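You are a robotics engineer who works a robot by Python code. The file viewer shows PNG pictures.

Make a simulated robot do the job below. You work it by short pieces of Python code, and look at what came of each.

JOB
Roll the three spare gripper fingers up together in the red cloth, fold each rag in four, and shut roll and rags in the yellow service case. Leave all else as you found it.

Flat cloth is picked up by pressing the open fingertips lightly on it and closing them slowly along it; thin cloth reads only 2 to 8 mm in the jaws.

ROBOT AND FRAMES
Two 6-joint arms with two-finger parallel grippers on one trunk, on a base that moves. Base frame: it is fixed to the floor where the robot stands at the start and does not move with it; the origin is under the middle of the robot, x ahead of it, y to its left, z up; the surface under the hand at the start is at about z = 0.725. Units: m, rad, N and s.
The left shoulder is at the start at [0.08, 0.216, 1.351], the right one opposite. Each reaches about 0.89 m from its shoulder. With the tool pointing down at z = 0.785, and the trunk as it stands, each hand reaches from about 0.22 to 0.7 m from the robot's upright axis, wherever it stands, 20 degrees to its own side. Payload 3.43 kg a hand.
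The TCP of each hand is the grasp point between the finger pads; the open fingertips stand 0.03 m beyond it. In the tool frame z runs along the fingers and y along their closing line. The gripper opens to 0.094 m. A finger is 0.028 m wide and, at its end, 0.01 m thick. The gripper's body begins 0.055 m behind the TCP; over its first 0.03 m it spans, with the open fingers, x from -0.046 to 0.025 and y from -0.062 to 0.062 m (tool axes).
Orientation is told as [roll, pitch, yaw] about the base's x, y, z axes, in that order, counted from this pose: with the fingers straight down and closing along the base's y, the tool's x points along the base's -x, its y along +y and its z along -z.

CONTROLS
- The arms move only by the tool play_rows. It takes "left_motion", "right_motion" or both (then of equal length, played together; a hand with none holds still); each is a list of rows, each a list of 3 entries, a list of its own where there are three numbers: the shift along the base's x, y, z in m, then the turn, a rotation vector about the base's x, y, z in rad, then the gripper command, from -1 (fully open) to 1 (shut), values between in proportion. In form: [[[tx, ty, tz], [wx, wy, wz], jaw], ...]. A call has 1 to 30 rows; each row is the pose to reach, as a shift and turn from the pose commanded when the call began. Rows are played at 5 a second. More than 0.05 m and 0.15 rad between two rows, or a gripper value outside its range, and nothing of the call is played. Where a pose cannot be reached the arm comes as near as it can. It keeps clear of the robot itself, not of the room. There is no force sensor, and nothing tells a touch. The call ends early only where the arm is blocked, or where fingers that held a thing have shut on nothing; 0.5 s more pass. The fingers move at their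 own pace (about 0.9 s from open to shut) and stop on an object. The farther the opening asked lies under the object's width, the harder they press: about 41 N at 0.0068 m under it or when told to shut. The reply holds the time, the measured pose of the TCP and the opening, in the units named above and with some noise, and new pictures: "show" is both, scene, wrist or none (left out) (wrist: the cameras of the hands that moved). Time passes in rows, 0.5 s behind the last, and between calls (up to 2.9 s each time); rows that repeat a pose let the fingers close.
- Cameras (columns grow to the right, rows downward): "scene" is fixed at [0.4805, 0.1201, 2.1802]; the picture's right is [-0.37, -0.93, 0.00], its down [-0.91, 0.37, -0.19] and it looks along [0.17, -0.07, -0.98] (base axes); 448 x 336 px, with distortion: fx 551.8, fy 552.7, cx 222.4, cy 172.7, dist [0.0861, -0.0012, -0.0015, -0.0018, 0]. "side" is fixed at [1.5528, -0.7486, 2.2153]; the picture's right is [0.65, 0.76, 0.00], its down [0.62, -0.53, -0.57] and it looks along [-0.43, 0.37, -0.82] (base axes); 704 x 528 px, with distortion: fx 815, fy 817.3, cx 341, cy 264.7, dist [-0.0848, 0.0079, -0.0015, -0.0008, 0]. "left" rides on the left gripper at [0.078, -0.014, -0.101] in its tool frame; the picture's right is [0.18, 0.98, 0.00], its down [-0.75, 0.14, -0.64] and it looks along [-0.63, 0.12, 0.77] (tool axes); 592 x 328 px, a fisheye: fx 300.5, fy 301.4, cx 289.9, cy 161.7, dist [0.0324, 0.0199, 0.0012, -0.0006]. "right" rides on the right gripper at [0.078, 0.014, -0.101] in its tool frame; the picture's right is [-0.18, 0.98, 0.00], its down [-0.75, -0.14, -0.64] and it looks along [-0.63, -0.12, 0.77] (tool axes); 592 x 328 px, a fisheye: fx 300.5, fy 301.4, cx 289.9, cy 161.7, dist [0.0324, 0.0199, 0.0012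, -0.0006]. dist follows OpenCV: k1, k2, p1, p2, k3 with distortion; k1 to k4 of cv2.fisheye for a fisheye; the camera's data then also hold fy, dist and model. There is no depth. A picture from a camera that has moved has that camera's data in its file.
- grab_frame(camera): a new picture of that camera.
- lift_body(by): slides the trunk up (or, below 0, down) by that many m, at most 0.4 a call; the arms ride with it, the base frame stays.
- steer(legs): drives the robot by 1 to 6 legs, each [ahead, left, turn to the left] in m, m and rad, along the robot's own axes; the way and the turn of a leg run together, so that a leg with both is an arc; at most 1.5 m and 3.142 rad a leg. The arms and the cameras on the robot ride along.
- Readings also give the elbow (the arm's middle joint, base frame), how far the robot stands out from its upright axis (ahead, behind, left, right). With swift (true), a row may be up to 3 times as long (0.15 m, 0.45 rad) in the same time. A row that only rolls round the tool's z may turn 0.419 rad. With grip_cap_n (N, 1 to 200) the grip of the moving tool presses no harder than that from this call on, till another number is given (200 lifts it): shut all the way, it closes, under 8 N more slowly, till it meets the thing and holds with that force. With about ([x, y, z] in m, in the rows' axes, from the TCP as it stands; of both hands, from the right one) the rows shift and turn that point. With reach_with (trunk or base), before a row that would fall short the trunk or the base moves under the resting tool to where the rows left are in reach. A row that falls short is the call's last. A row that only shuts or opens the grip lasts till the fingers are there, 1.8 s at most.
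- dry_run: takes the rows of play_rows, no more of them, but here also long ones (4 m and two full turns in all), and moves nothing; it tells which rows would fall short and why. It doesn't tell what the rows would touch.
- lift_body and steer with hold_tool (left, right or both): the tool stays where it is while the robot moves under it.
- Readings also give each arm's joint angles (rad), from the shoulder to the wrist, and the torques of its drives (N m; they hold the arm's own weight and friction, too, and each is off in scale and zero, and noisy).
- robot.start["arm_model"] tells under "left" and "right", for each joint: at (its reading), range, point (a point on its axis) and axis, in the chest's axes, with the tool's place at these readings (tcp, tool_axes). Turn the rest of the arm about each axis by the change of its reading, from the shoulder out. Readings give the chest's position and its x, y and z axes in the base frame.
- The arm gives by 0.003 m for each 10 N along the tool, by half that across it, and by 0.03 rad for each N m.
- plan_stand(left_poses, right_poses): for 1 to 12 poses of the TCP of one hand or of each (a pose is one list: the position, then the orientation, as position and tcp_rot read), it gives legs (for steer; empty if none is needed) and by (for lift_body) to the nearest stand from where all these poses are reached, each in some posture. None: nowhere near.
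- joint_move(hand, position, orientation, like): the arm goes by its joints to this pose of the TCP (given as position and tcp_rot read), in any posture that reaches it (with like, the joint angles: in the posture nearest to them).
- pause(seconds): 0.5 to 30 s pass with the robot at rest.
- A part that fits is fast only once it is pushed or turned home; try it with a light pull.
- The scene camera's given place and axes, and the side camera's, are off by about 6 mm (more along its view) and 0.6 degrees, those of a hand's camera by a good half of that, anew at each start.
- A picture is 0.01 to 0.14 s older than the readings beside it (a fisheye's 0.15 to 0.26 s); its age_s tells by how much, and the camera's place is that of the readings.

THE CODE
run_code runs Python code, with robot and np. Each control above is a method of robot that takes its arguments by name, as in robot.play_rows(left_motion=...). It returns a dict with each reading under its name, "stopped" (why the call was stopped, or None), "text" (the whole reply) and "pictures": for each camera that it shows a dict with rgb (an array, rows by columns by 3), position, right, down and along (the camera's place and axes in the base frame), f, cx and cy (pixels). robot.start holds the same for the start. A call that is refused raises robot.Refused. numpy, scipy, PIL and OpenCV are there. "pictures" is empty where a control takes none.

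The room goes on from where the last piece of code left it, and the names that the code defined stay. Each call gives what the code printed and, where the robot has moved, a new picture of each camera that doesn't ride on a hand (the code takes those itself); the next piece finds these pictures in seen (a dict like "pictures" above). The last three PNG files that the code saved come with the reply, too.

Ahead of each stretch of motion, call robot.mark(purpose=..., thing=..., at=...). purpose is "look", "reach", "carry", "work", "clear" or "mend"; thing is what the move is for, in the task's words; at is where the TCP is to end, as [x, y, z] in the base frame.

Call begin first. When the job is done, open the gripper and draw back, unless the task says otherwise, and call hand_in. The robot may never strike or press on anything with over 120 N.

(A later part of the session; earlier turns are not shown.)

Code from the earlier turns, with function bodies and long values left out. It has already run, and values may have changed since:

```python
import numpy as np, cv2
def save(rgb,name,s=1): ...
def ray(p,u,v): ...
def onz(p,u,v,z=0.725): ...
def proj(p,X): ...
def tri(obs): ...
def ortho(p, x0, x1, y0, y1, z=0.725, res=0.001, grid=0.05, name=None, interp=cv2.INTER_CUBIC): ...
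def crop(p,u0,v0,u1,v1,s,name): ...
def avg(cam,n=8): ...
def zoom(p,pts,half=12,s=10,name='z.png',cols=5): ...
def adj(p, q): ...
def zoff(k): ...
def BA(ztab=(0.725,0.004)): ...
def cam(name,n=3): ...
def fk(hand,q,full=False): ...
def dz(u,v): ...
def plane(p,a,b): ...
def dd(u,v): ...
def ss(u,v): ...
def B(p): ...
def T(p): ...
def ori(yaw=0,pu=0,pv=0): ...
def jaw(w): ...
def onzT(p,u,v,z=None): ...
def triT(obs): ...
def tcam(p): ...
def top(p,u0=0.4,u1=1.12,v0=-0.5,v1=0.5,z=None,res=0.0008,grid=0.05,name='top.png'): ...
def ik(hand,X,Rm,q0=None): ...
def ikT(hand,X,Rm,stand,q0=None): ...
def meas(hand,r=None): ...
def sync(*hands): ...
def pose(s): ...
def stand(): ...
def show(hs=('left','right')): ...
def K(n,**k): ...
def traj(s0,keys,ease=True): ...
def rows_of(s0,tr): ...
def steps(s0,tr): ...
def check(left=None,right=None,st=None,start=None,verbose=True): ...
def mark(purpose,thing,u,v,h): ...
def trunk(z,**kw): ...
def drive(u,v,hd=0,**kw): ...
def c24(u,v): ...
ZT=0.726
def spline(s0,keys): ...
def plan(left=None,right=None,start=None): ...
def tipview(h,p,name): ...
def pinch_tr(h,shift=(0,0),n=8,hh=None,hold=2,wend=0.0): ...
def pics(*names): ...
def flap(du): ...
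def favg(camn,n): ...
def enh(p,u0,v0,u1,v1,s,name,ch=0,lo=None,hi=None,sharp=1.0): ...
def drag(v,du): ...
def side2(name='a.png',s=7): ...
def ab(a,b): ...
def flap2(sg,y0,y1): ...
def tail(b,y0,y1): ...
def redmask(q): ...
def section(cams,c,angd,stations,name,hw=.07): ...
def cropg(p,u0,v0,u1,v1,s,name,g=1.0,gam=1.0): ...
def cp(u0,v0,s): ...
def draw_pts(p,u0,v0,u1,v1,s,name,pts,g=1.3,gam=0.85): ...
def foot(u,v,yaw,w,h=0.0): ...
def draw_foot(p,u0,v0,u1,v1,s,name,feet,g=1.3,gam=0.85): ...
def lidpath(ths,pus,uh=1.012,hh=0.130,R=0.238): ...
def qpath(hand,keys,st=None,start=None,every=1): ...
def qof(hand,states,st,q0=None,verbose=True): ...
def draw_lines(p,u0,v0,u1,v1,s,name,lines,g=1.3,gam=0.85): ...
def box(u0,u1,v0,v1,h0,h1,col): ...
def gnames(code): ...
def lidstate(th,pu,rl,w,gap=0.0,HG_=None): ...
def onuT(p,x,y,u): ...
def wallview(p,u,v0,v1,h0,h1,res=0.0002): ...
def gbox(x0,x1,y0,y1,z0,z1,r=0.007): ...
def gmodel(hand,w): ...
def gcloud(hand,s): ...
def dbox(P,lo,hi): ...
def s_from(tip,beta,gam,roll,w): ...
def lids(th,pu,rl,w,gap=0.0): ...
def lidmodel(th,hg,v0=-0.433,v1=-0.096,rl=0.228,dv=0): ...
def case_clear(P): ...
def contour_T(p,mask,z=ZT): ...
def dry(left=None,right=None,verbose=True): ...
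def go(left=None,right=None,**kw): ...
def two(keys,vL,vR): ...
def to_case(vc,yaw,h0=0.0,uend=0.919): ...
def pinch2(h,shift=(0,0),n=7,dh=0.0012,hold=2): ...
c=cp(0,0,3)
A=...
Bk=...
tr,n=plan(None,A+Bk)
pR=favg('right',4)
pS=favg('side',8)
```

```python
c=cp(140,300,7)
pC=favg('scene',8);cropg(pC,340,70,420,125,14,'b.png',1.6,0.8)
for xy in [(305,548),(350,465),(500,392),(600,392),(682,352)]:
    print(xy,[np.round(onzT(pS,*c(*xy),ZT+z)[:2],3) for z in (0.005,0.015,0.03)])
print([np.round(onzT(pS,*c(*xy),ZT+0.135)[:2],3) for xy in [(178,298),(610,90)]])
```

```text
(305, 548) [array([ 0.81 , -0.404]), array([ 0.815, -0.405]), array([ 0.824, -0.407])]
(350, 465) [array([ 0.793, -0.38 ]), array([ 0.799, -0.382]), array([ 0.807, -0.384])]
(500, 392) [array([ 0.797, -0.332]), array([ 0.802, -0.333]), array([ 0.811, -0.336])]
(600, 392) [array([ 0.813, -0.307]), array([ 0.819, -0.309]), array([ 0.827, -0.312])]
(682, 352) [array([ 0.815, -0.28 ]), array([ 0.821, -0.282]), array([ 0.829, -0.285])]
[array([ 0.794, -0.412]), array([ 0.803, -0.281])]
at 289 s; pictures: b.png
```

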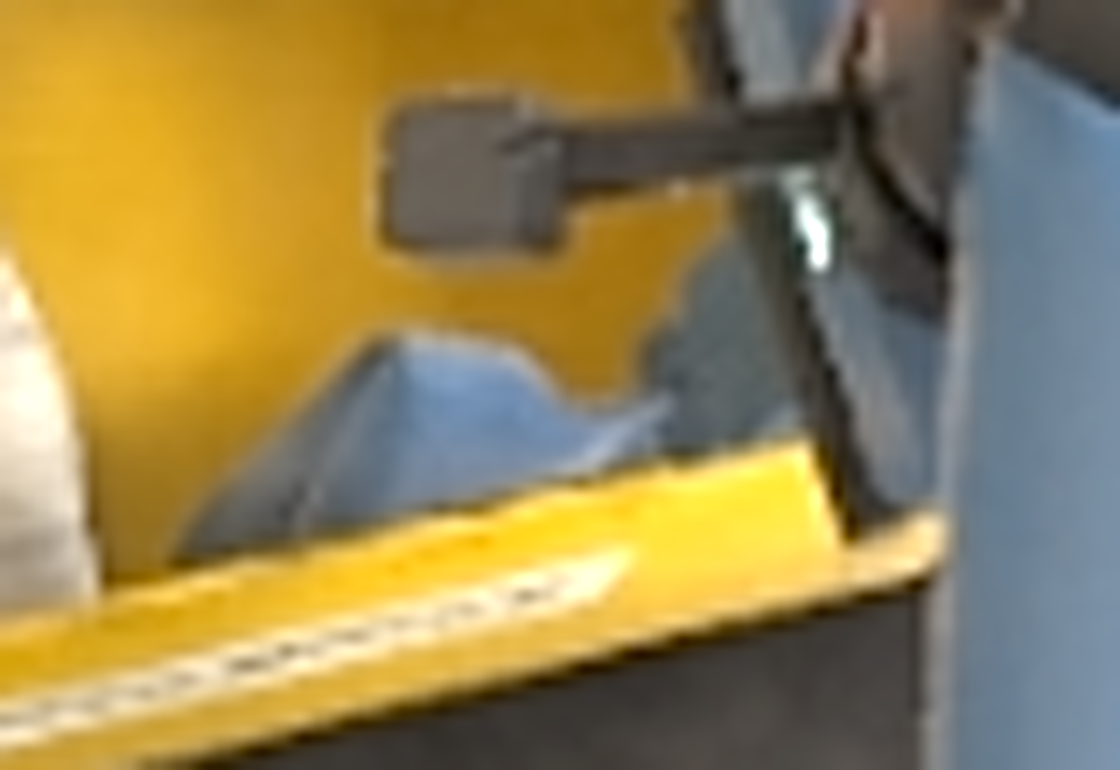

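```python
Bk=[K(1,u=0.81,h=0.124,pu=3),K(1,u=0.826,h=0.112,pu=4),K(2,u=0.862,h=0.095,pu=7),K(2,u=0.897,h=0.072,pu=11),K(2,u=0.925,h=0.047,pu=14),K(2,u=0.944,h=0.031,pu=17)]
print(check(None,Bk),dry(None,Bk))
tr,n=plan(None,Bk)
cl=[float(round(min(case_clear(np.vstack(gcloud('right',s))),1),3)) for s in tr['right']];print(cl)
assert min(cl)>0.004
mark('carry','blue rag',0.944,-0.347,0.031)
go(None,Bk)
pR=favg('right',8);cropg(pR,0,0,450,230,3,'r.png',1.8,0.8)
pC=favg('scene',10)
top(pC,0.75,1.06,-0.47,-0.07,z=ZT+0.015,res=0.0004,grid=0.025,name='top.png')
pS=favg('side',8);cropg(pS,140,300,300,440,7,'a.png',2.0,0.8)
```

```text
right rows 10 step 0.020 0.035 unreach [] 0.0 elbowq 0.74..1.54 wristq -1.79 roll 1.30..1.33 elbow zmin 1.04 vmax -0.26
dry: every row is in reach
True True
[0.006, 0.014, 0.03, 0.041, 0.034, 0.036, 0.035, 0.035, 0.035, 0.035]
right meas [0.9441, -0.3468, 0.0295, -89.8, 17.0, 0.3, 0.003] err mm [ 0.1  0.2 -1.5] tq [-0.27, 17.67, 0.89, 7.11, -0.12, 0.53, -0.08]
t 291.1 stand [ 0.276 -0.009 -0.027  1.371] stopped None
at 291 s; pictures: scene, side, r.png, top.png, a.png
```

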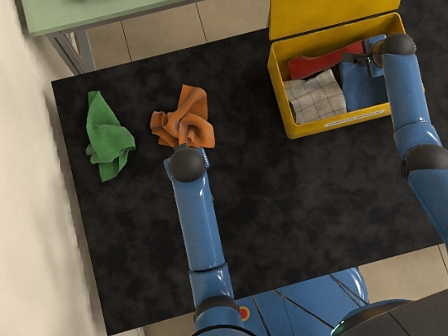

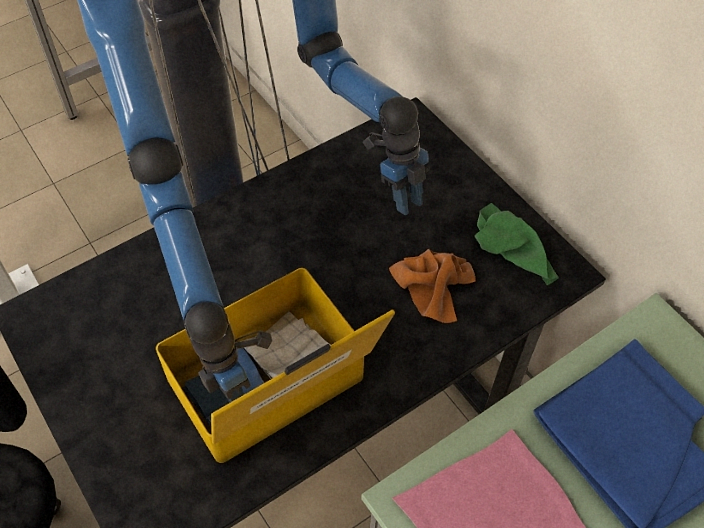

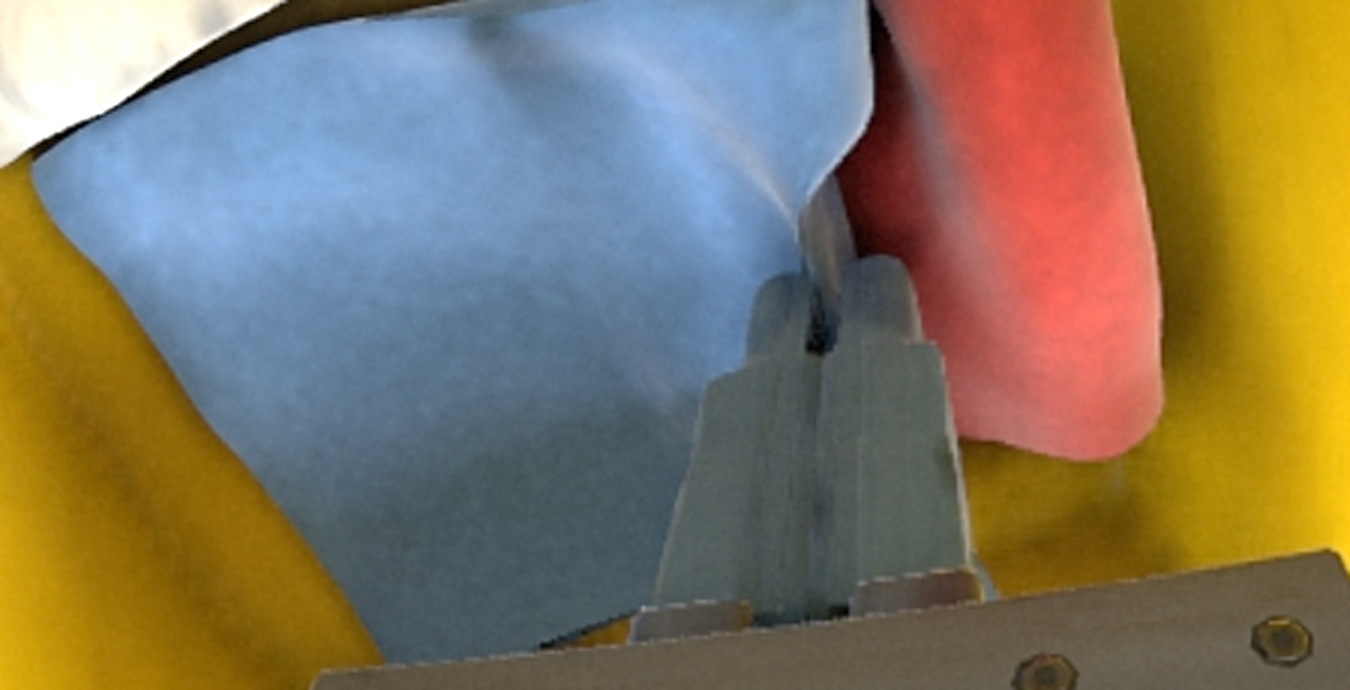

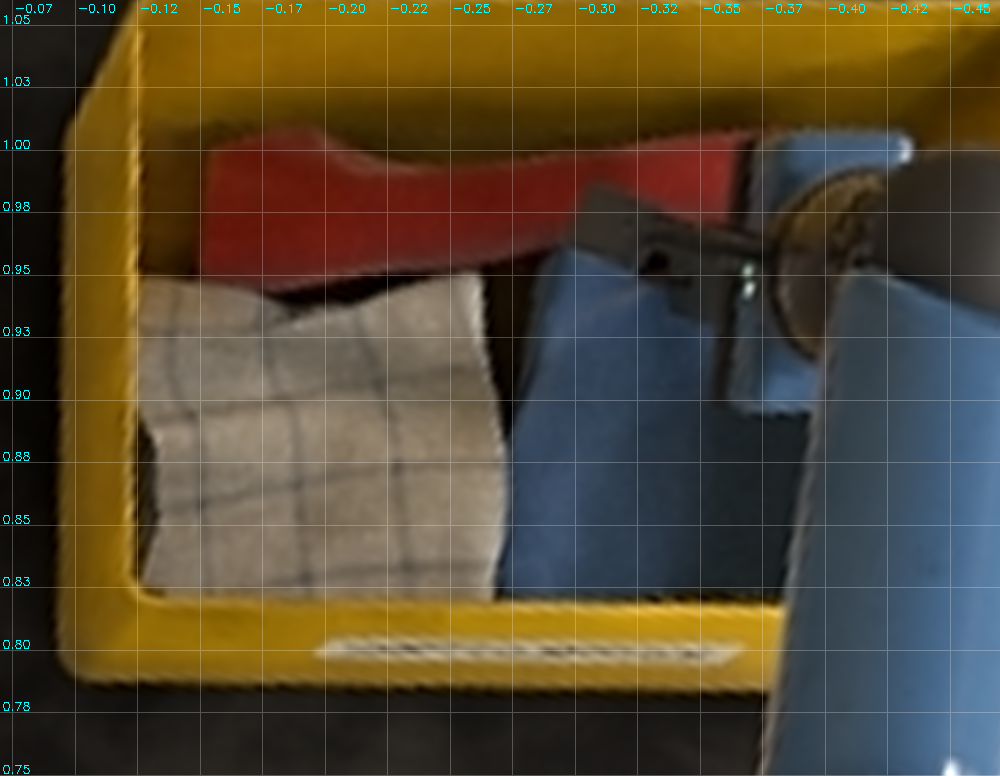

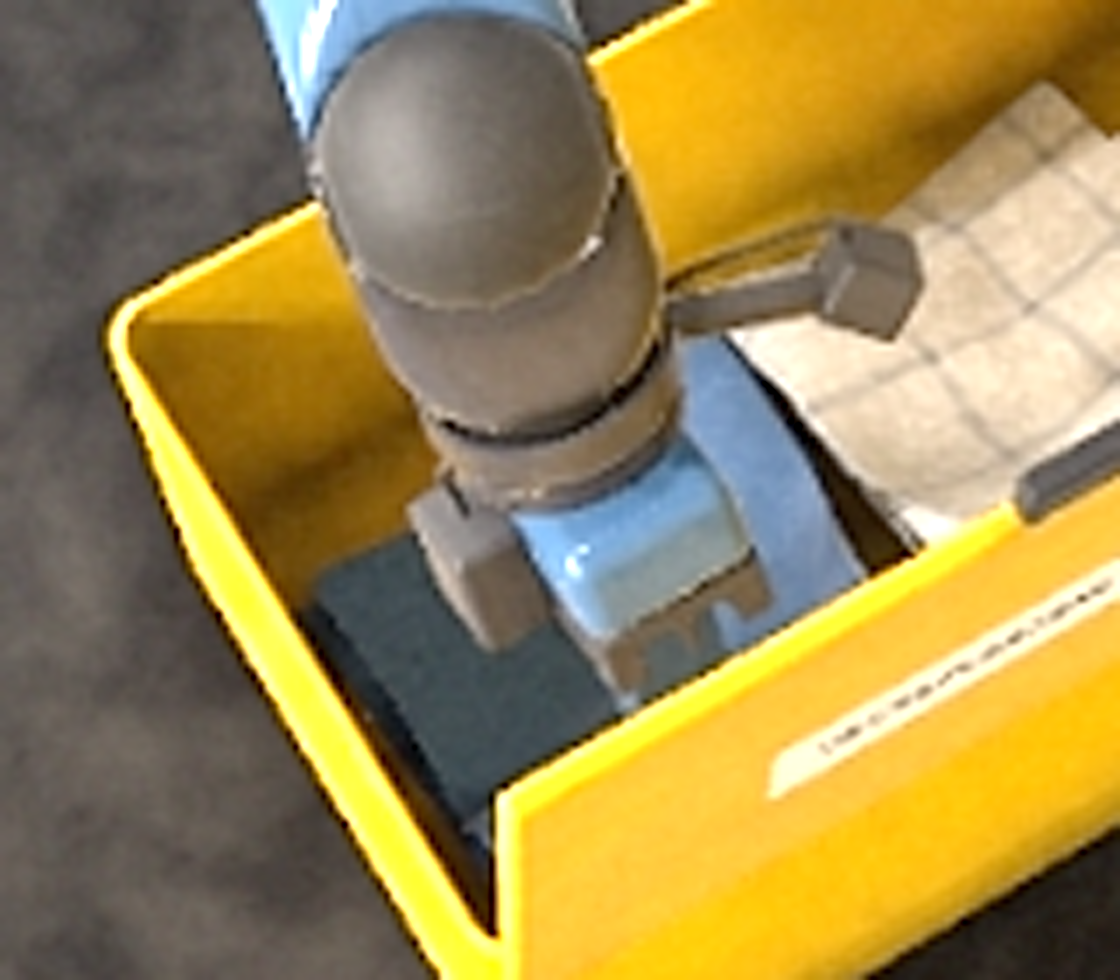

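```python
Rk=[K(2,w=0.02),K(2,u=0.951,h=0.041),K(2,u=0.945,h=0.08,yaw=-80,pu=15,w=0.024),K(10,u=0.92,v=-0.27,h=0.10,yaw=0,pu=10),K(11,u=0.928,v=-0.19,h=0.065,yaw=90,pu=9)]
print(check(None,Rk),dry(None,Rk))
tr,n=plan(None,Rk)
cl=[float(round(min(case_clear(np.vstack(gcloud('right',s))),1),3)) for s in tr['right']];print(cl)
```

```text
right rows 32 step 0.020 0.144 unreach [] 0.0 elbowq 0.73..1.15 wristq -1.47 roll -1.50..1.31 elbow zmin 1.07 vmax -0.21
dry: every row is in reach
True True
[0.035, 0.035, 0.035, 0.033, 0.032, 0.035, 0.039, 0.041, 0.043, 0.045, 0.048, 0.051, 0.055, 0.059, 0.062, 0.066, 0.069, 0.069, 0.069, 0.068, 0.067, 0.065, 0.063, 0.061, 0.059, 0.057, 0.055, 0.053, 0.05, 0.048, 0.045, 0.042]
at 291 s; pictures: scene, side
```

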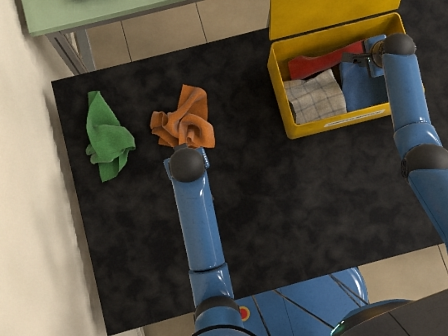

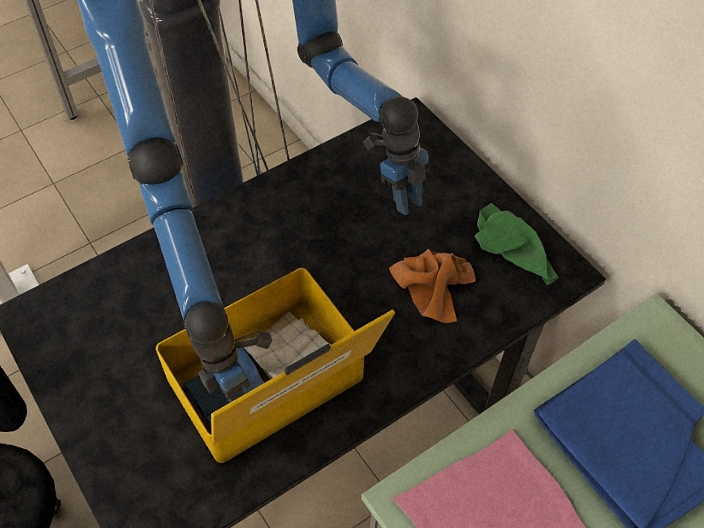

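```python
mark('clear','blue rag',0.92,-0.27,0.10)
go(None,Rk[:4])
pR1=favg('right',6);cropg(pR1,0,0,592,328,2,'r.png',1.4,0.85)
pS=favg('side',8);cropg(pS,160,280,350,440,6,'a.png',1.6,0.8)
pC=favg('scene',10)
top(pC,0.75,1.06,-0.47,-0.07,z=ZT+0.015,res=0.0004,grid=0.025,name='top.png')
```

```text
right meas [0.9197, -0.2694, 0.0985, 0.2, 9.7, 0.2, 0.0235] err mm [-0.3  0.6 -1.5] tq [0.46, 16.36, 0.8, 7.36, -0.06, 0.29, -0.13]
t 296.5 stand [ 0.276 -0.009 -0.027  1.371] stopped None
at 296 s; pictures: scene, side, r.png, a.png, top.png
```

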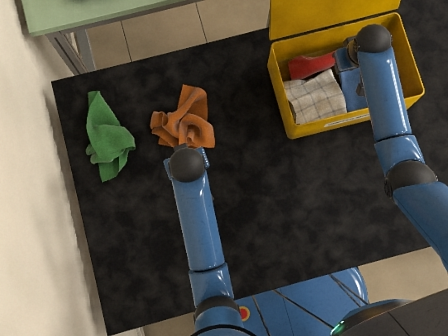

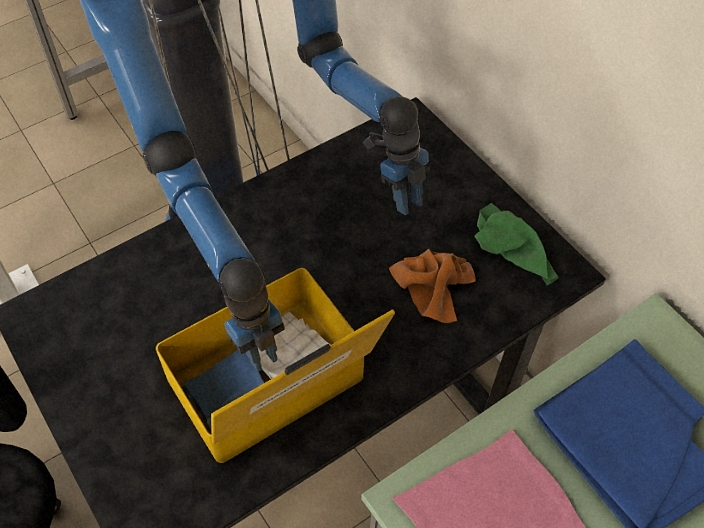

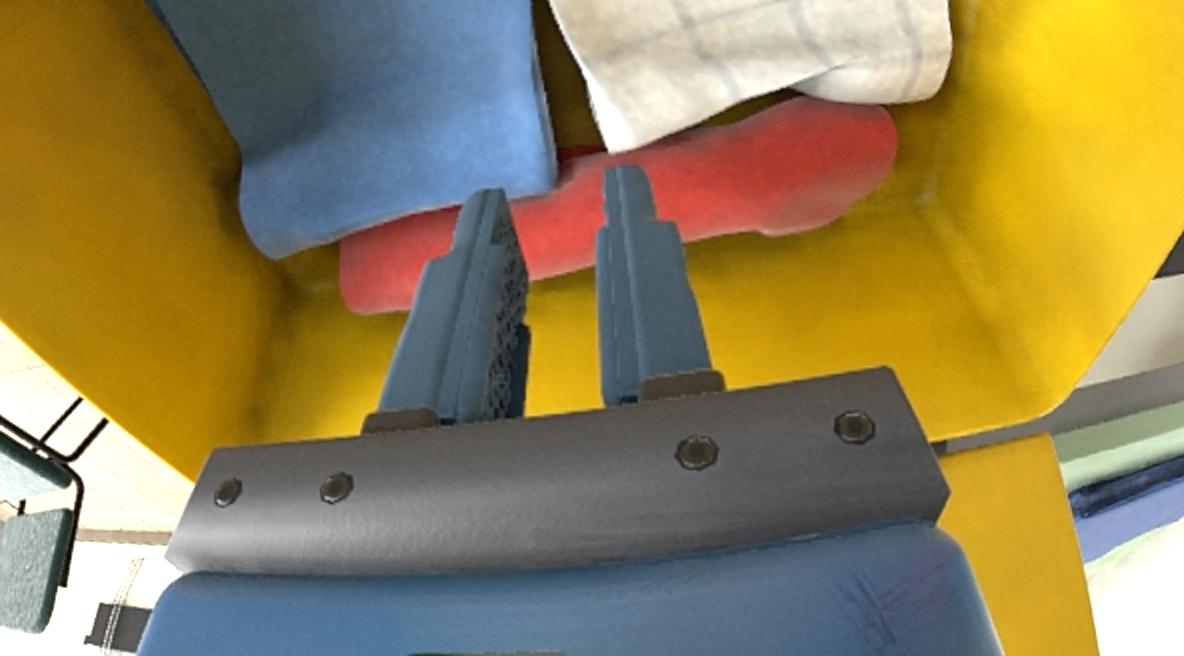

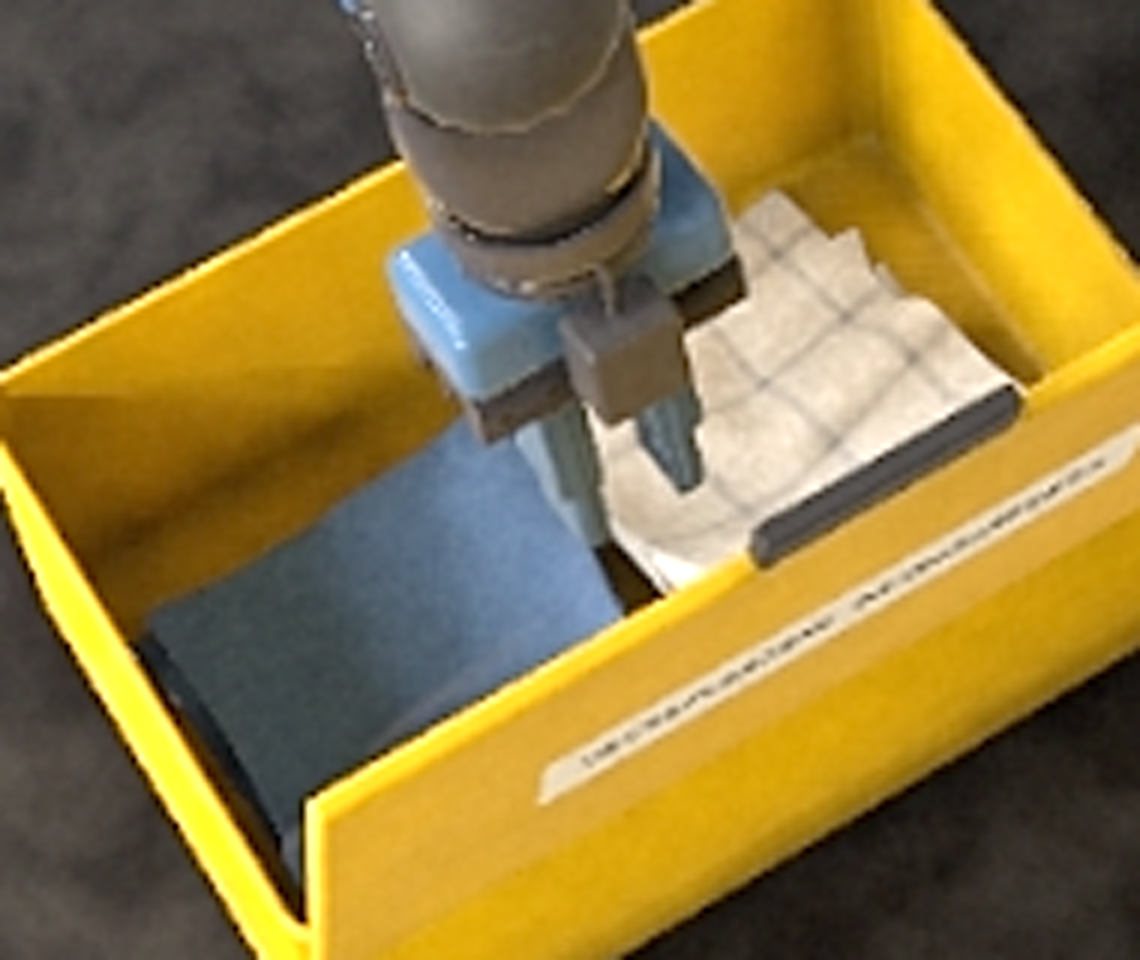

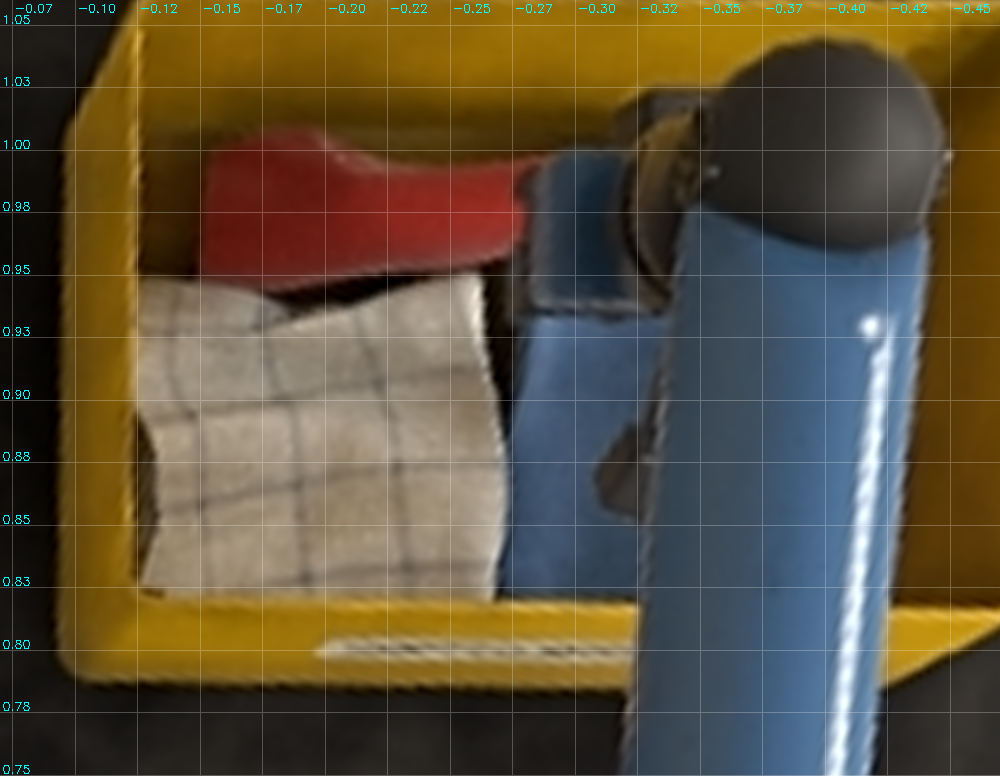

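```python
cropg(pR1,260,0,490,110,5,'r.png',1.0,1.1)
cropg(pC,278,55,355,130,14,'b.png',1.3,0.9)
```

```text
at 296 s; pictures: r.png, b.png
```

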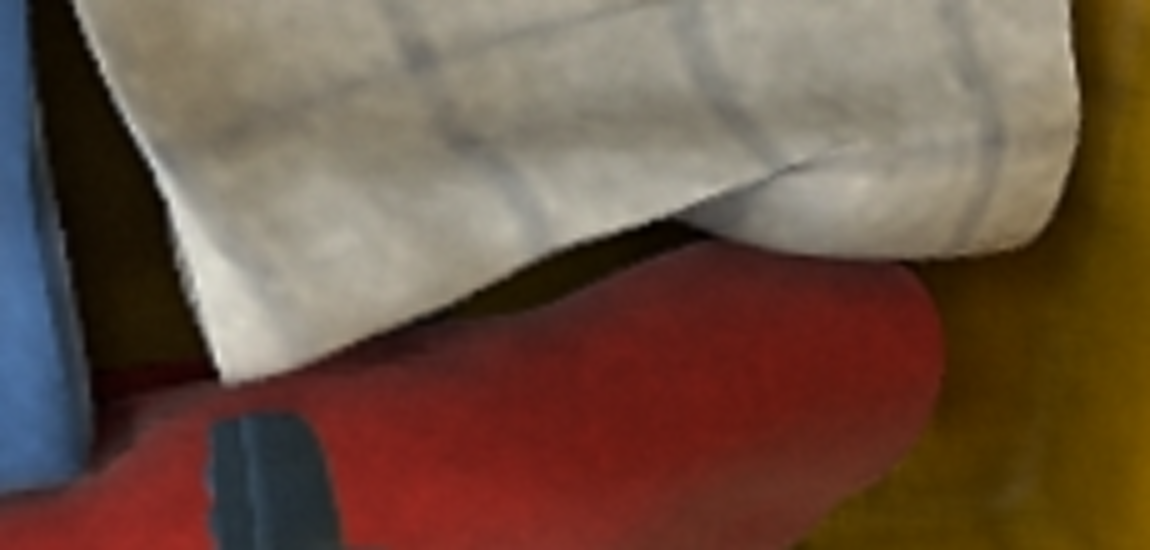

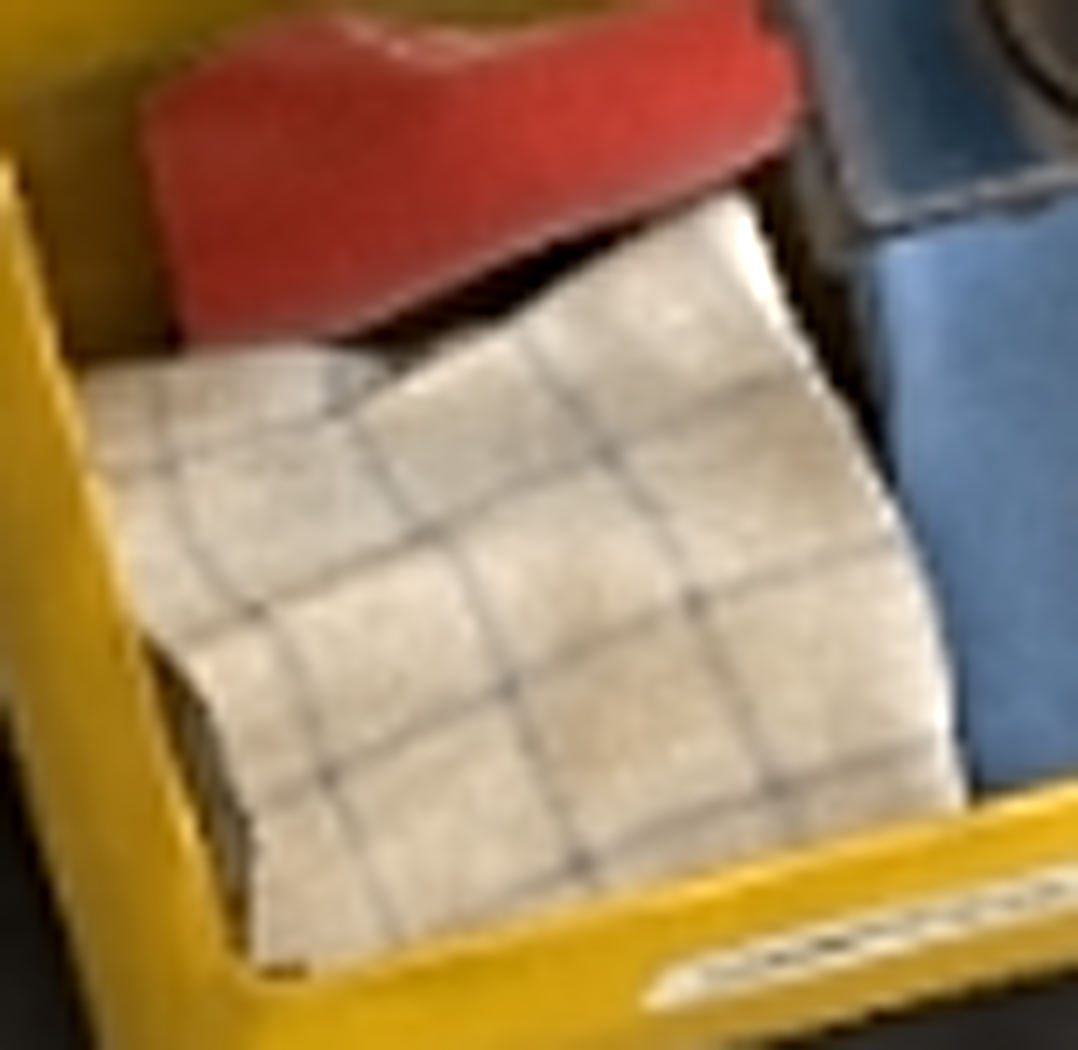

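```python
a=cp(260,0,5);b=cp(278,55,14)
for pa,pb in [((778,168),(345,412)),((535,253),(522,318)),((226,385),(737,195)),((420,62),(610,455)),((985,148),(168,455)),((955,257),(163,365))]:
    print(triT([(pR1,*a(*pa)),(pC,*b(*pb))]))
```

```text
(array([ 0.92427573, -0.17155598,  0.75412963]), [0.0001, 0.0001])
(array([ 0.93234763, -0.2090191 ,  0.75723202]), [0.0001, 0.0001])
(array([ 0.94442553, -0.25555466,  0.76073378]), [0.0007, 0.0007])
(array([ 0.90610121, -0.22122828,  0.74358687]), [0.0006, 0.0006])
(array([ 0.92532137, -0.13661721,  0.7515867 ]), [0.0003, 0.0003])
(array([ 0.94247444, -0.14032311,  0.75407787]), [0.0001, 0.0001])
at 296 s; pictures: none, as the robot has not moved
```

```python
Rk=[K(10,u=0.924,v=-0.197,h=0.068,yaw=85,pu=9,w=0.021),K(2,u=0.928,v=-0.193,h=0.04,yaw=96),K(2,u=0.929,h=0.02)]
print(check(None,Rk),dry(None,Rk))
tr,n=plan(None,Rk)
cl=[float(round(min(case_clear(np.vstack(gcloud('right',s))),1),3)) for s in tr['right']];print(cl)
assert min(cl)>0.01
mark('mend','checked rag',0.929,-0.193,0.02)
go(None,Rk)
pR=favg('right',4);cropg(pR,0,0,592,328,2,'r.png',1.1,0.95)
```

```text
right rows 17 step 0.014 0.142 unreach [] 0.0 elbowq 0.68..1.14 wristq -1.47 roll -1.61..-0.16 elbow zmin 1.07 vmax -0.21
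dry: every row is in reach
True True
[0.067, 0.065, 0.064, 0.062, 0.061, 0.061, 0.061, 0.06, 0.058, 0.057, 0.053, 0.049, 0.046, 0.04, 0.038, 0.038, 0.038]
right meas [0.9295, -0.1927, 0.02, 96.0, 8.9, -0.0, 0.0205] err mm [ 0.5  0.3 -0. ] tq [0.37, 16.63, 0.74, 6.52, -0.23, 0.08, -0.09]
t 300.1 stand [ 0.276 -0.009 -0.027  1.371] stopped None
at 300 s; pictures: scene, side, r.png
```

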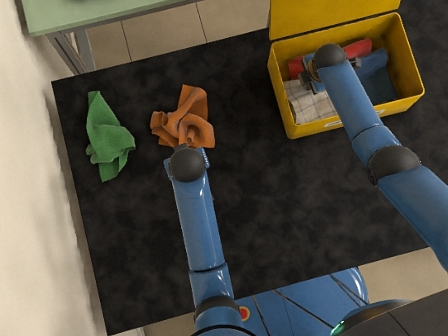

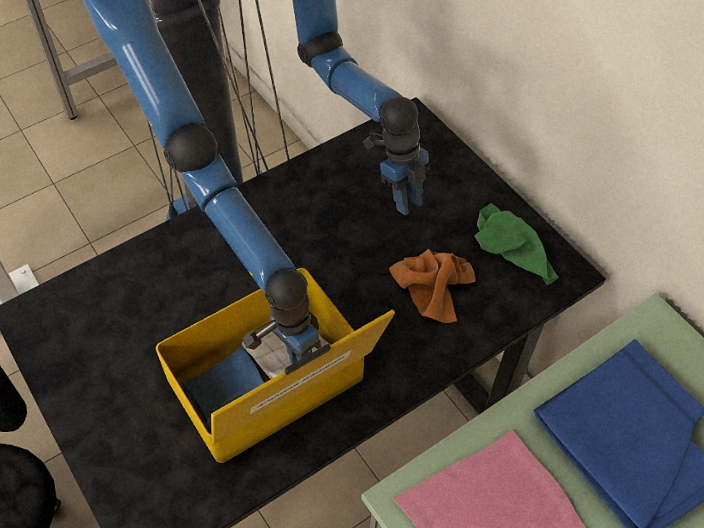

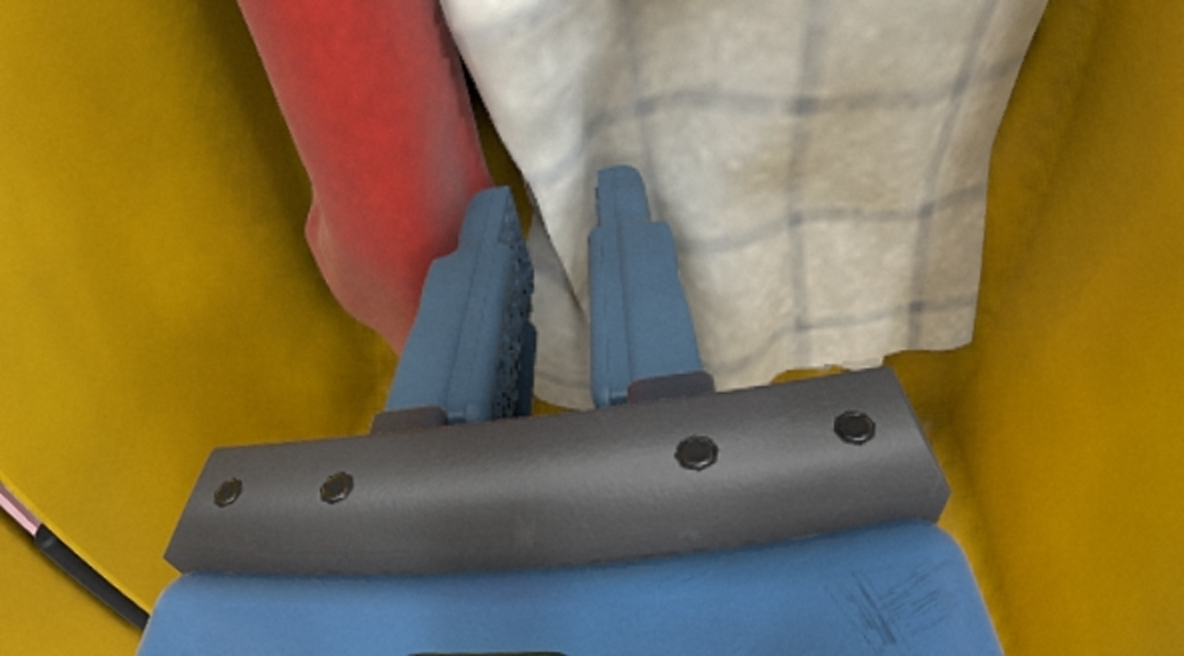

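```python
go(None,[K(1,h=0.0175,w=0.012),K(1,h=0.017,w=0.0),K(2,h=0.0172)])
pR=favg('right',4);cropg(pR,0,0,592,328,2,'r.png',1.1,0.95)
```

```text
right meas [0.9292, -0.1927, 0.0168, 96.0, 8.9, -0.0, 0.0035] err mm [ 0.2  0.3 -0.4] tq [0.24, 16.33, 0.81, 6.32, -0.26, 0.11, -0.08]
t 301.2 stand [ 0.276 -0.009 -0.027  1.371] stopped None
at 301 s; pictures: scene, side, r.png
```

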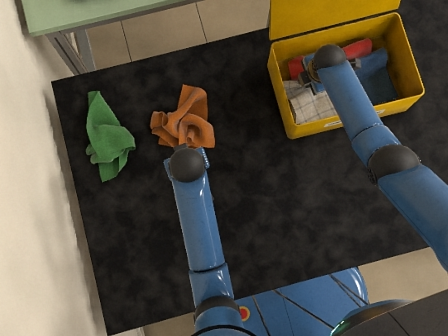

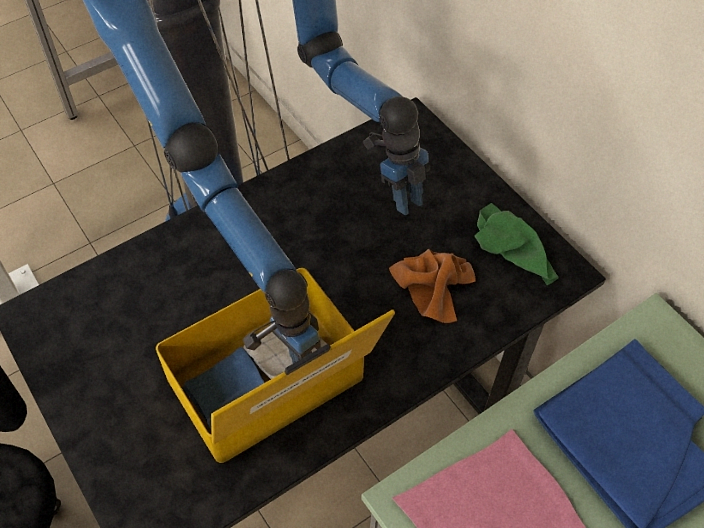

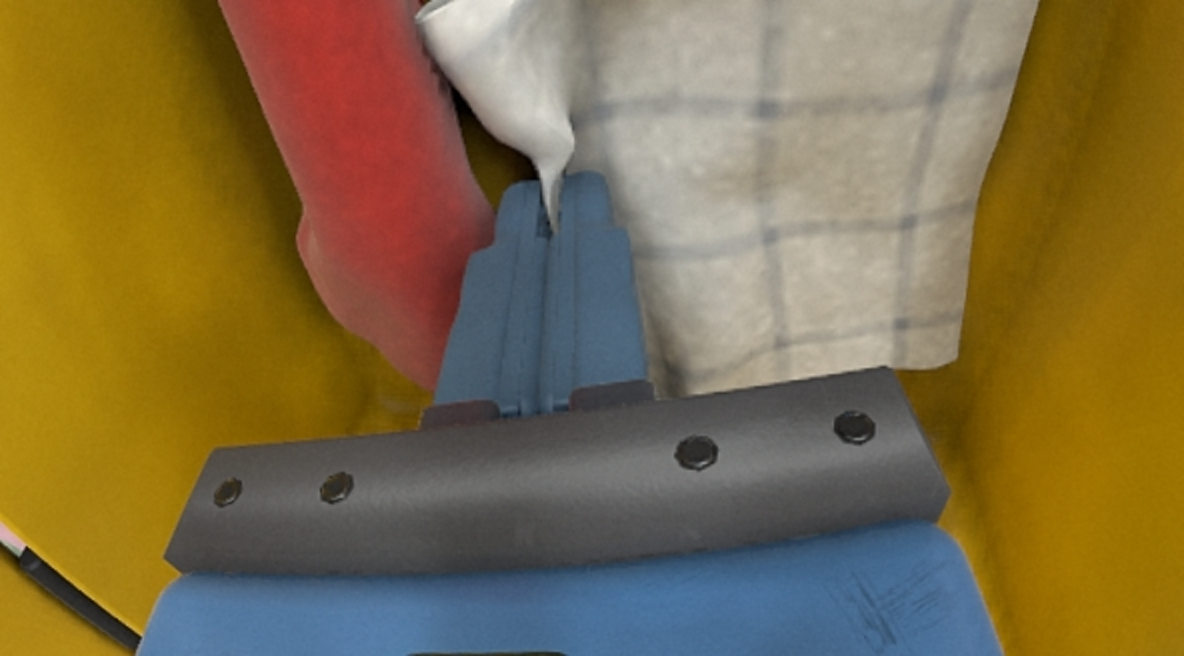

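```python
A=[K(3,u=0.915,h=0.065,pu=10),K(3,u=0.86,v=-0.19,h=0.135,pu=9,yaw=92),K(2,u=0.81,v=-0.188,h=0.162,pu=7,yaw=90),K(2,u=0.795,h=0.156,pu=5),K(2,u=0.798,h=0.139,pu=4)]
print(check(None,A),dry(None,A))
tr,n=plan(None,A)
cl=[float(round(min(case_clear(np.vstack(gcloud('right',s))),1),3)) for s in tr['right']];print(cl)
assert min(cl)>0.004
mark('mend','checked rag',0.798,-0.188,0.139)
go(None,A)
pS=favg('side',8);cropg(pS,200,250,360,400,7,'a.png',1.3,0.9)
pR=favg('right',4);cropg(pR,0,0,592,328,2,'r.png',1.1,0.95)
```

```text
right rows 12 step 0.033 0.030 unreach [] 0.0 elbowq 0.79..1.76 wristq -1.89 roll -1.61..-1.49 elbow zmin 1.02 vmax -0.21
dry: every row is in reach
True True
[0.041, 0.041, 0.045, 0.049, 0.06, 0.05, 0.034, 0.029, 0.027, 0.023, 0.014, 0.006]
right meas [0.798, -0.1877, 0.1384, 90.1, 4.1, -0.1, 0.0035] err mm [-0.   0.3 -0.6] tq [0.08, 11.74, 0.77, 6.51, -0.23, -0.05, -0.07]
t 304.2 stand [ 0.276 -0.009 -0.027  1.371] stopped None
at 304 s; pictures: scene, side, a.png, r.png
```

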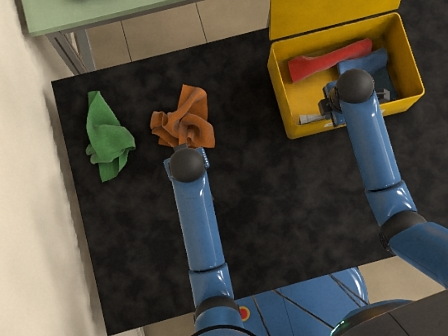

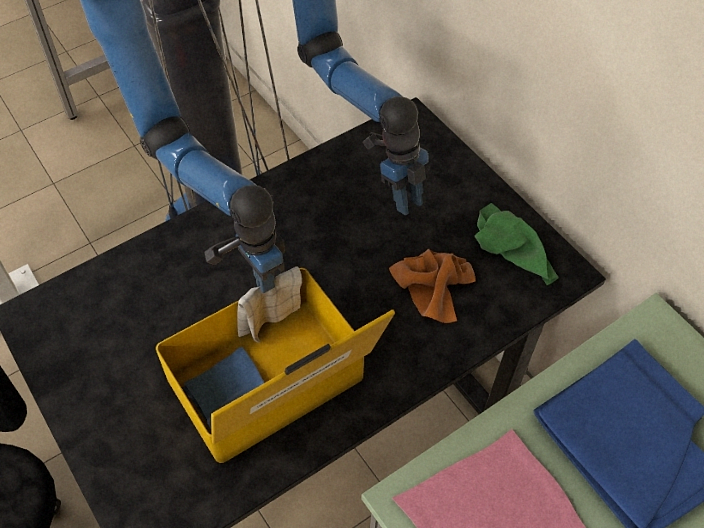

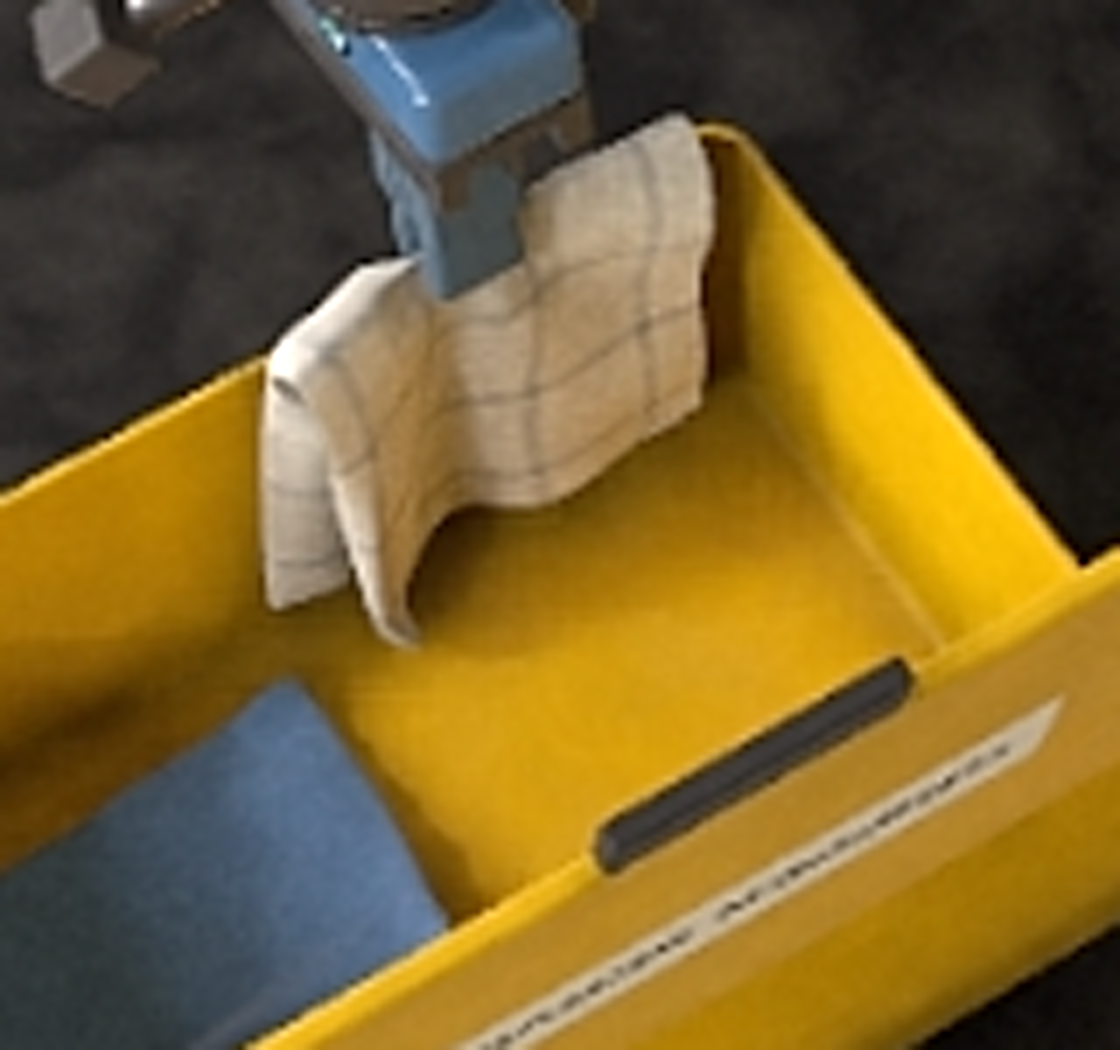

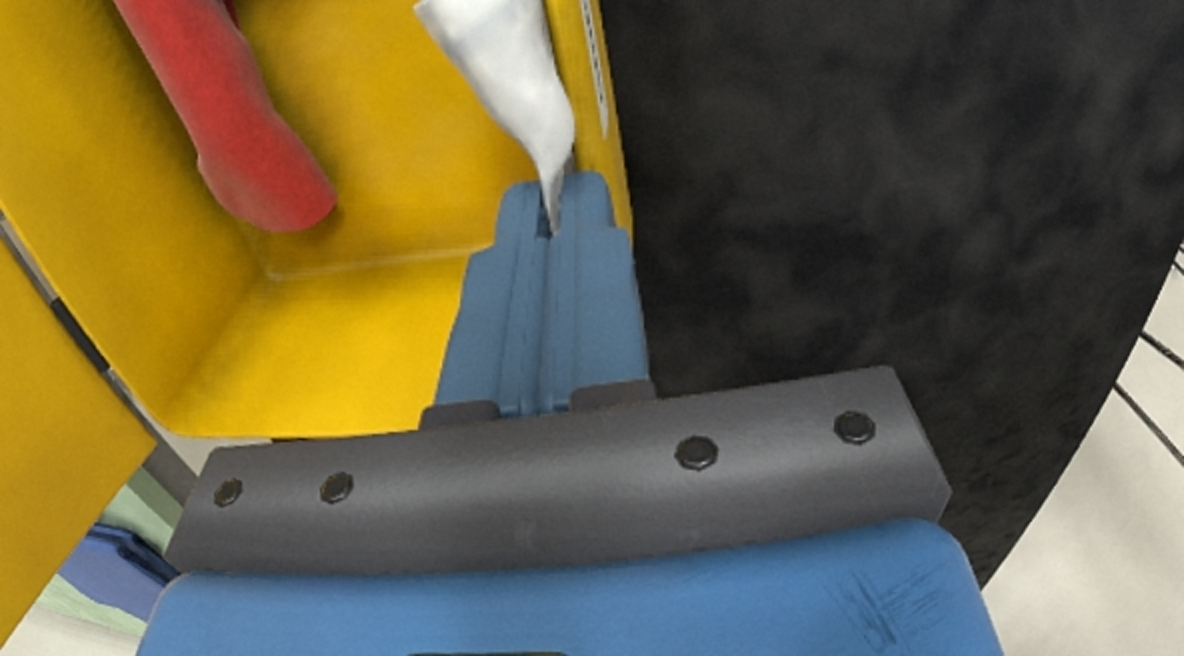

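```python
Bk=[K(1,u=0.809,h=0.126,yaw=86,pu=3),K(1,u=0.825,h=0.113,yaw=85,pu=4),K(2,u=0.864,h=0.098,pu=7),K(2,u=0.902,h=0.077,yaw=89,pu=10),K(2,u=0.93,h=0.055,yaw=93,pu=12),K(2,u=0.94,h=0.036,yaw=94,pu=13)]
print(check(None,Bk),dry(None,Bk))
tr,n=plan(None,Bk)
cl=[float(round(min(case_clear(np.vstack(gcloud('right',s))),1),3)) for s in tr['right']];print(cl)
assert min(cl)>0.004
mark('carry','checked rag',0.94,-0.188,0.036)
go(None,Bk)
pR=favg('right',6);cropg(pR,0,0,592,328,2,'r.png',1.1,0.95)
pS=favg('side',8);cropg(pS,200,250,360,400,7,'a.png',1.3,0.9)
```

```text
right rows 10 step 0.021 0.072 unreach [] 0.0 elbowq 0.81..1.61 wristq -1.81 roll -1.57..-1.40 elbow zmin 1.03 vmax -0.21
dry: every row is in reach
True True
[0.004, 0.011, 0.029, 0.043, 0.039, 0.044, 0.041, 0.038, 0.037, 0.034]
Traceback (most recent call last):
  File "code154", line 5, in <module>
    assert min(cl)>0.004
           ^^^^^^^^^^^^^
AssertionError
at 304 s; pictures: scene, side
```

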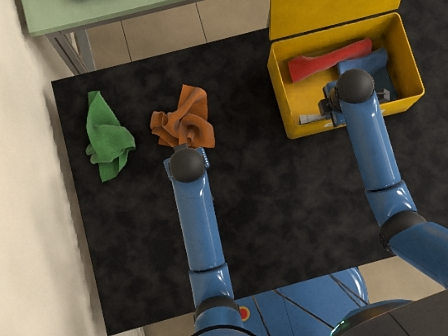

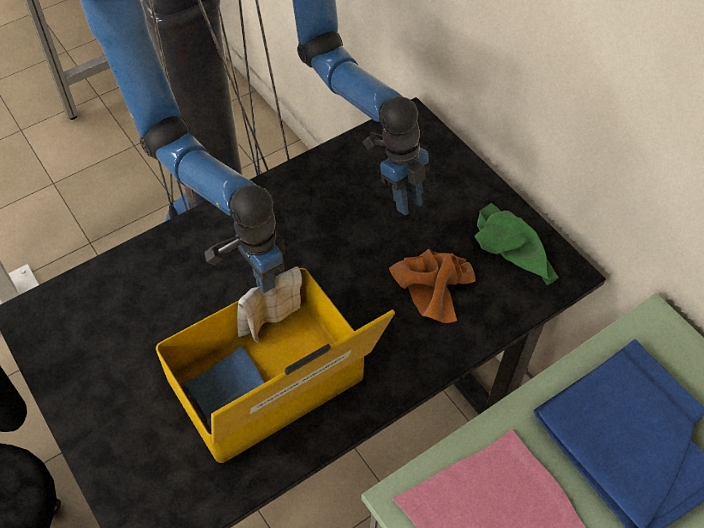

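```python
Bk[0]=K(1,u=0.812,h=0.126,yaw=86,pu=3);Bk[1]=K(1,u=0.827,h=0.113,yaw=85,pu=4)
tr,n=plan(None,Bk)
cl=[float(round(min(case_clear(np.vstack(gcloud('right',s))),1),3)) for s in tr['right']];print(cl)
assert min(cl)>0.004
mark('carry','checked rag',0.94,-0.188,0.036)
go(None,Bk)
pR=favg('right',6);cropg(pR,0,0,592,328,2,'r.png',1.1,0.95)
pS=favg('side',8);cropg(pS,200,250,360,400,7,'a.png',1.3,0.9)
```

```text
[0.007, 0.013, 0.03, 0.043, 0.039, 0.044, 0.041, 0.038, 0.037, 0.034]
right meas [0.9404, -0.1877, 0.0351, 93.9, 12.8, -0.2, 0.0035] err mm [ 0.4  0.3 -0.9] tq [-0.18, 16.38, 0.83, 7.02, -0.25, 0.23, -0.08]
t 306.9 stand [ 0.276 -0.009 -0.027  1.371] stopped None
at 307 s; pictures: scene, side, r.png, a.png
```

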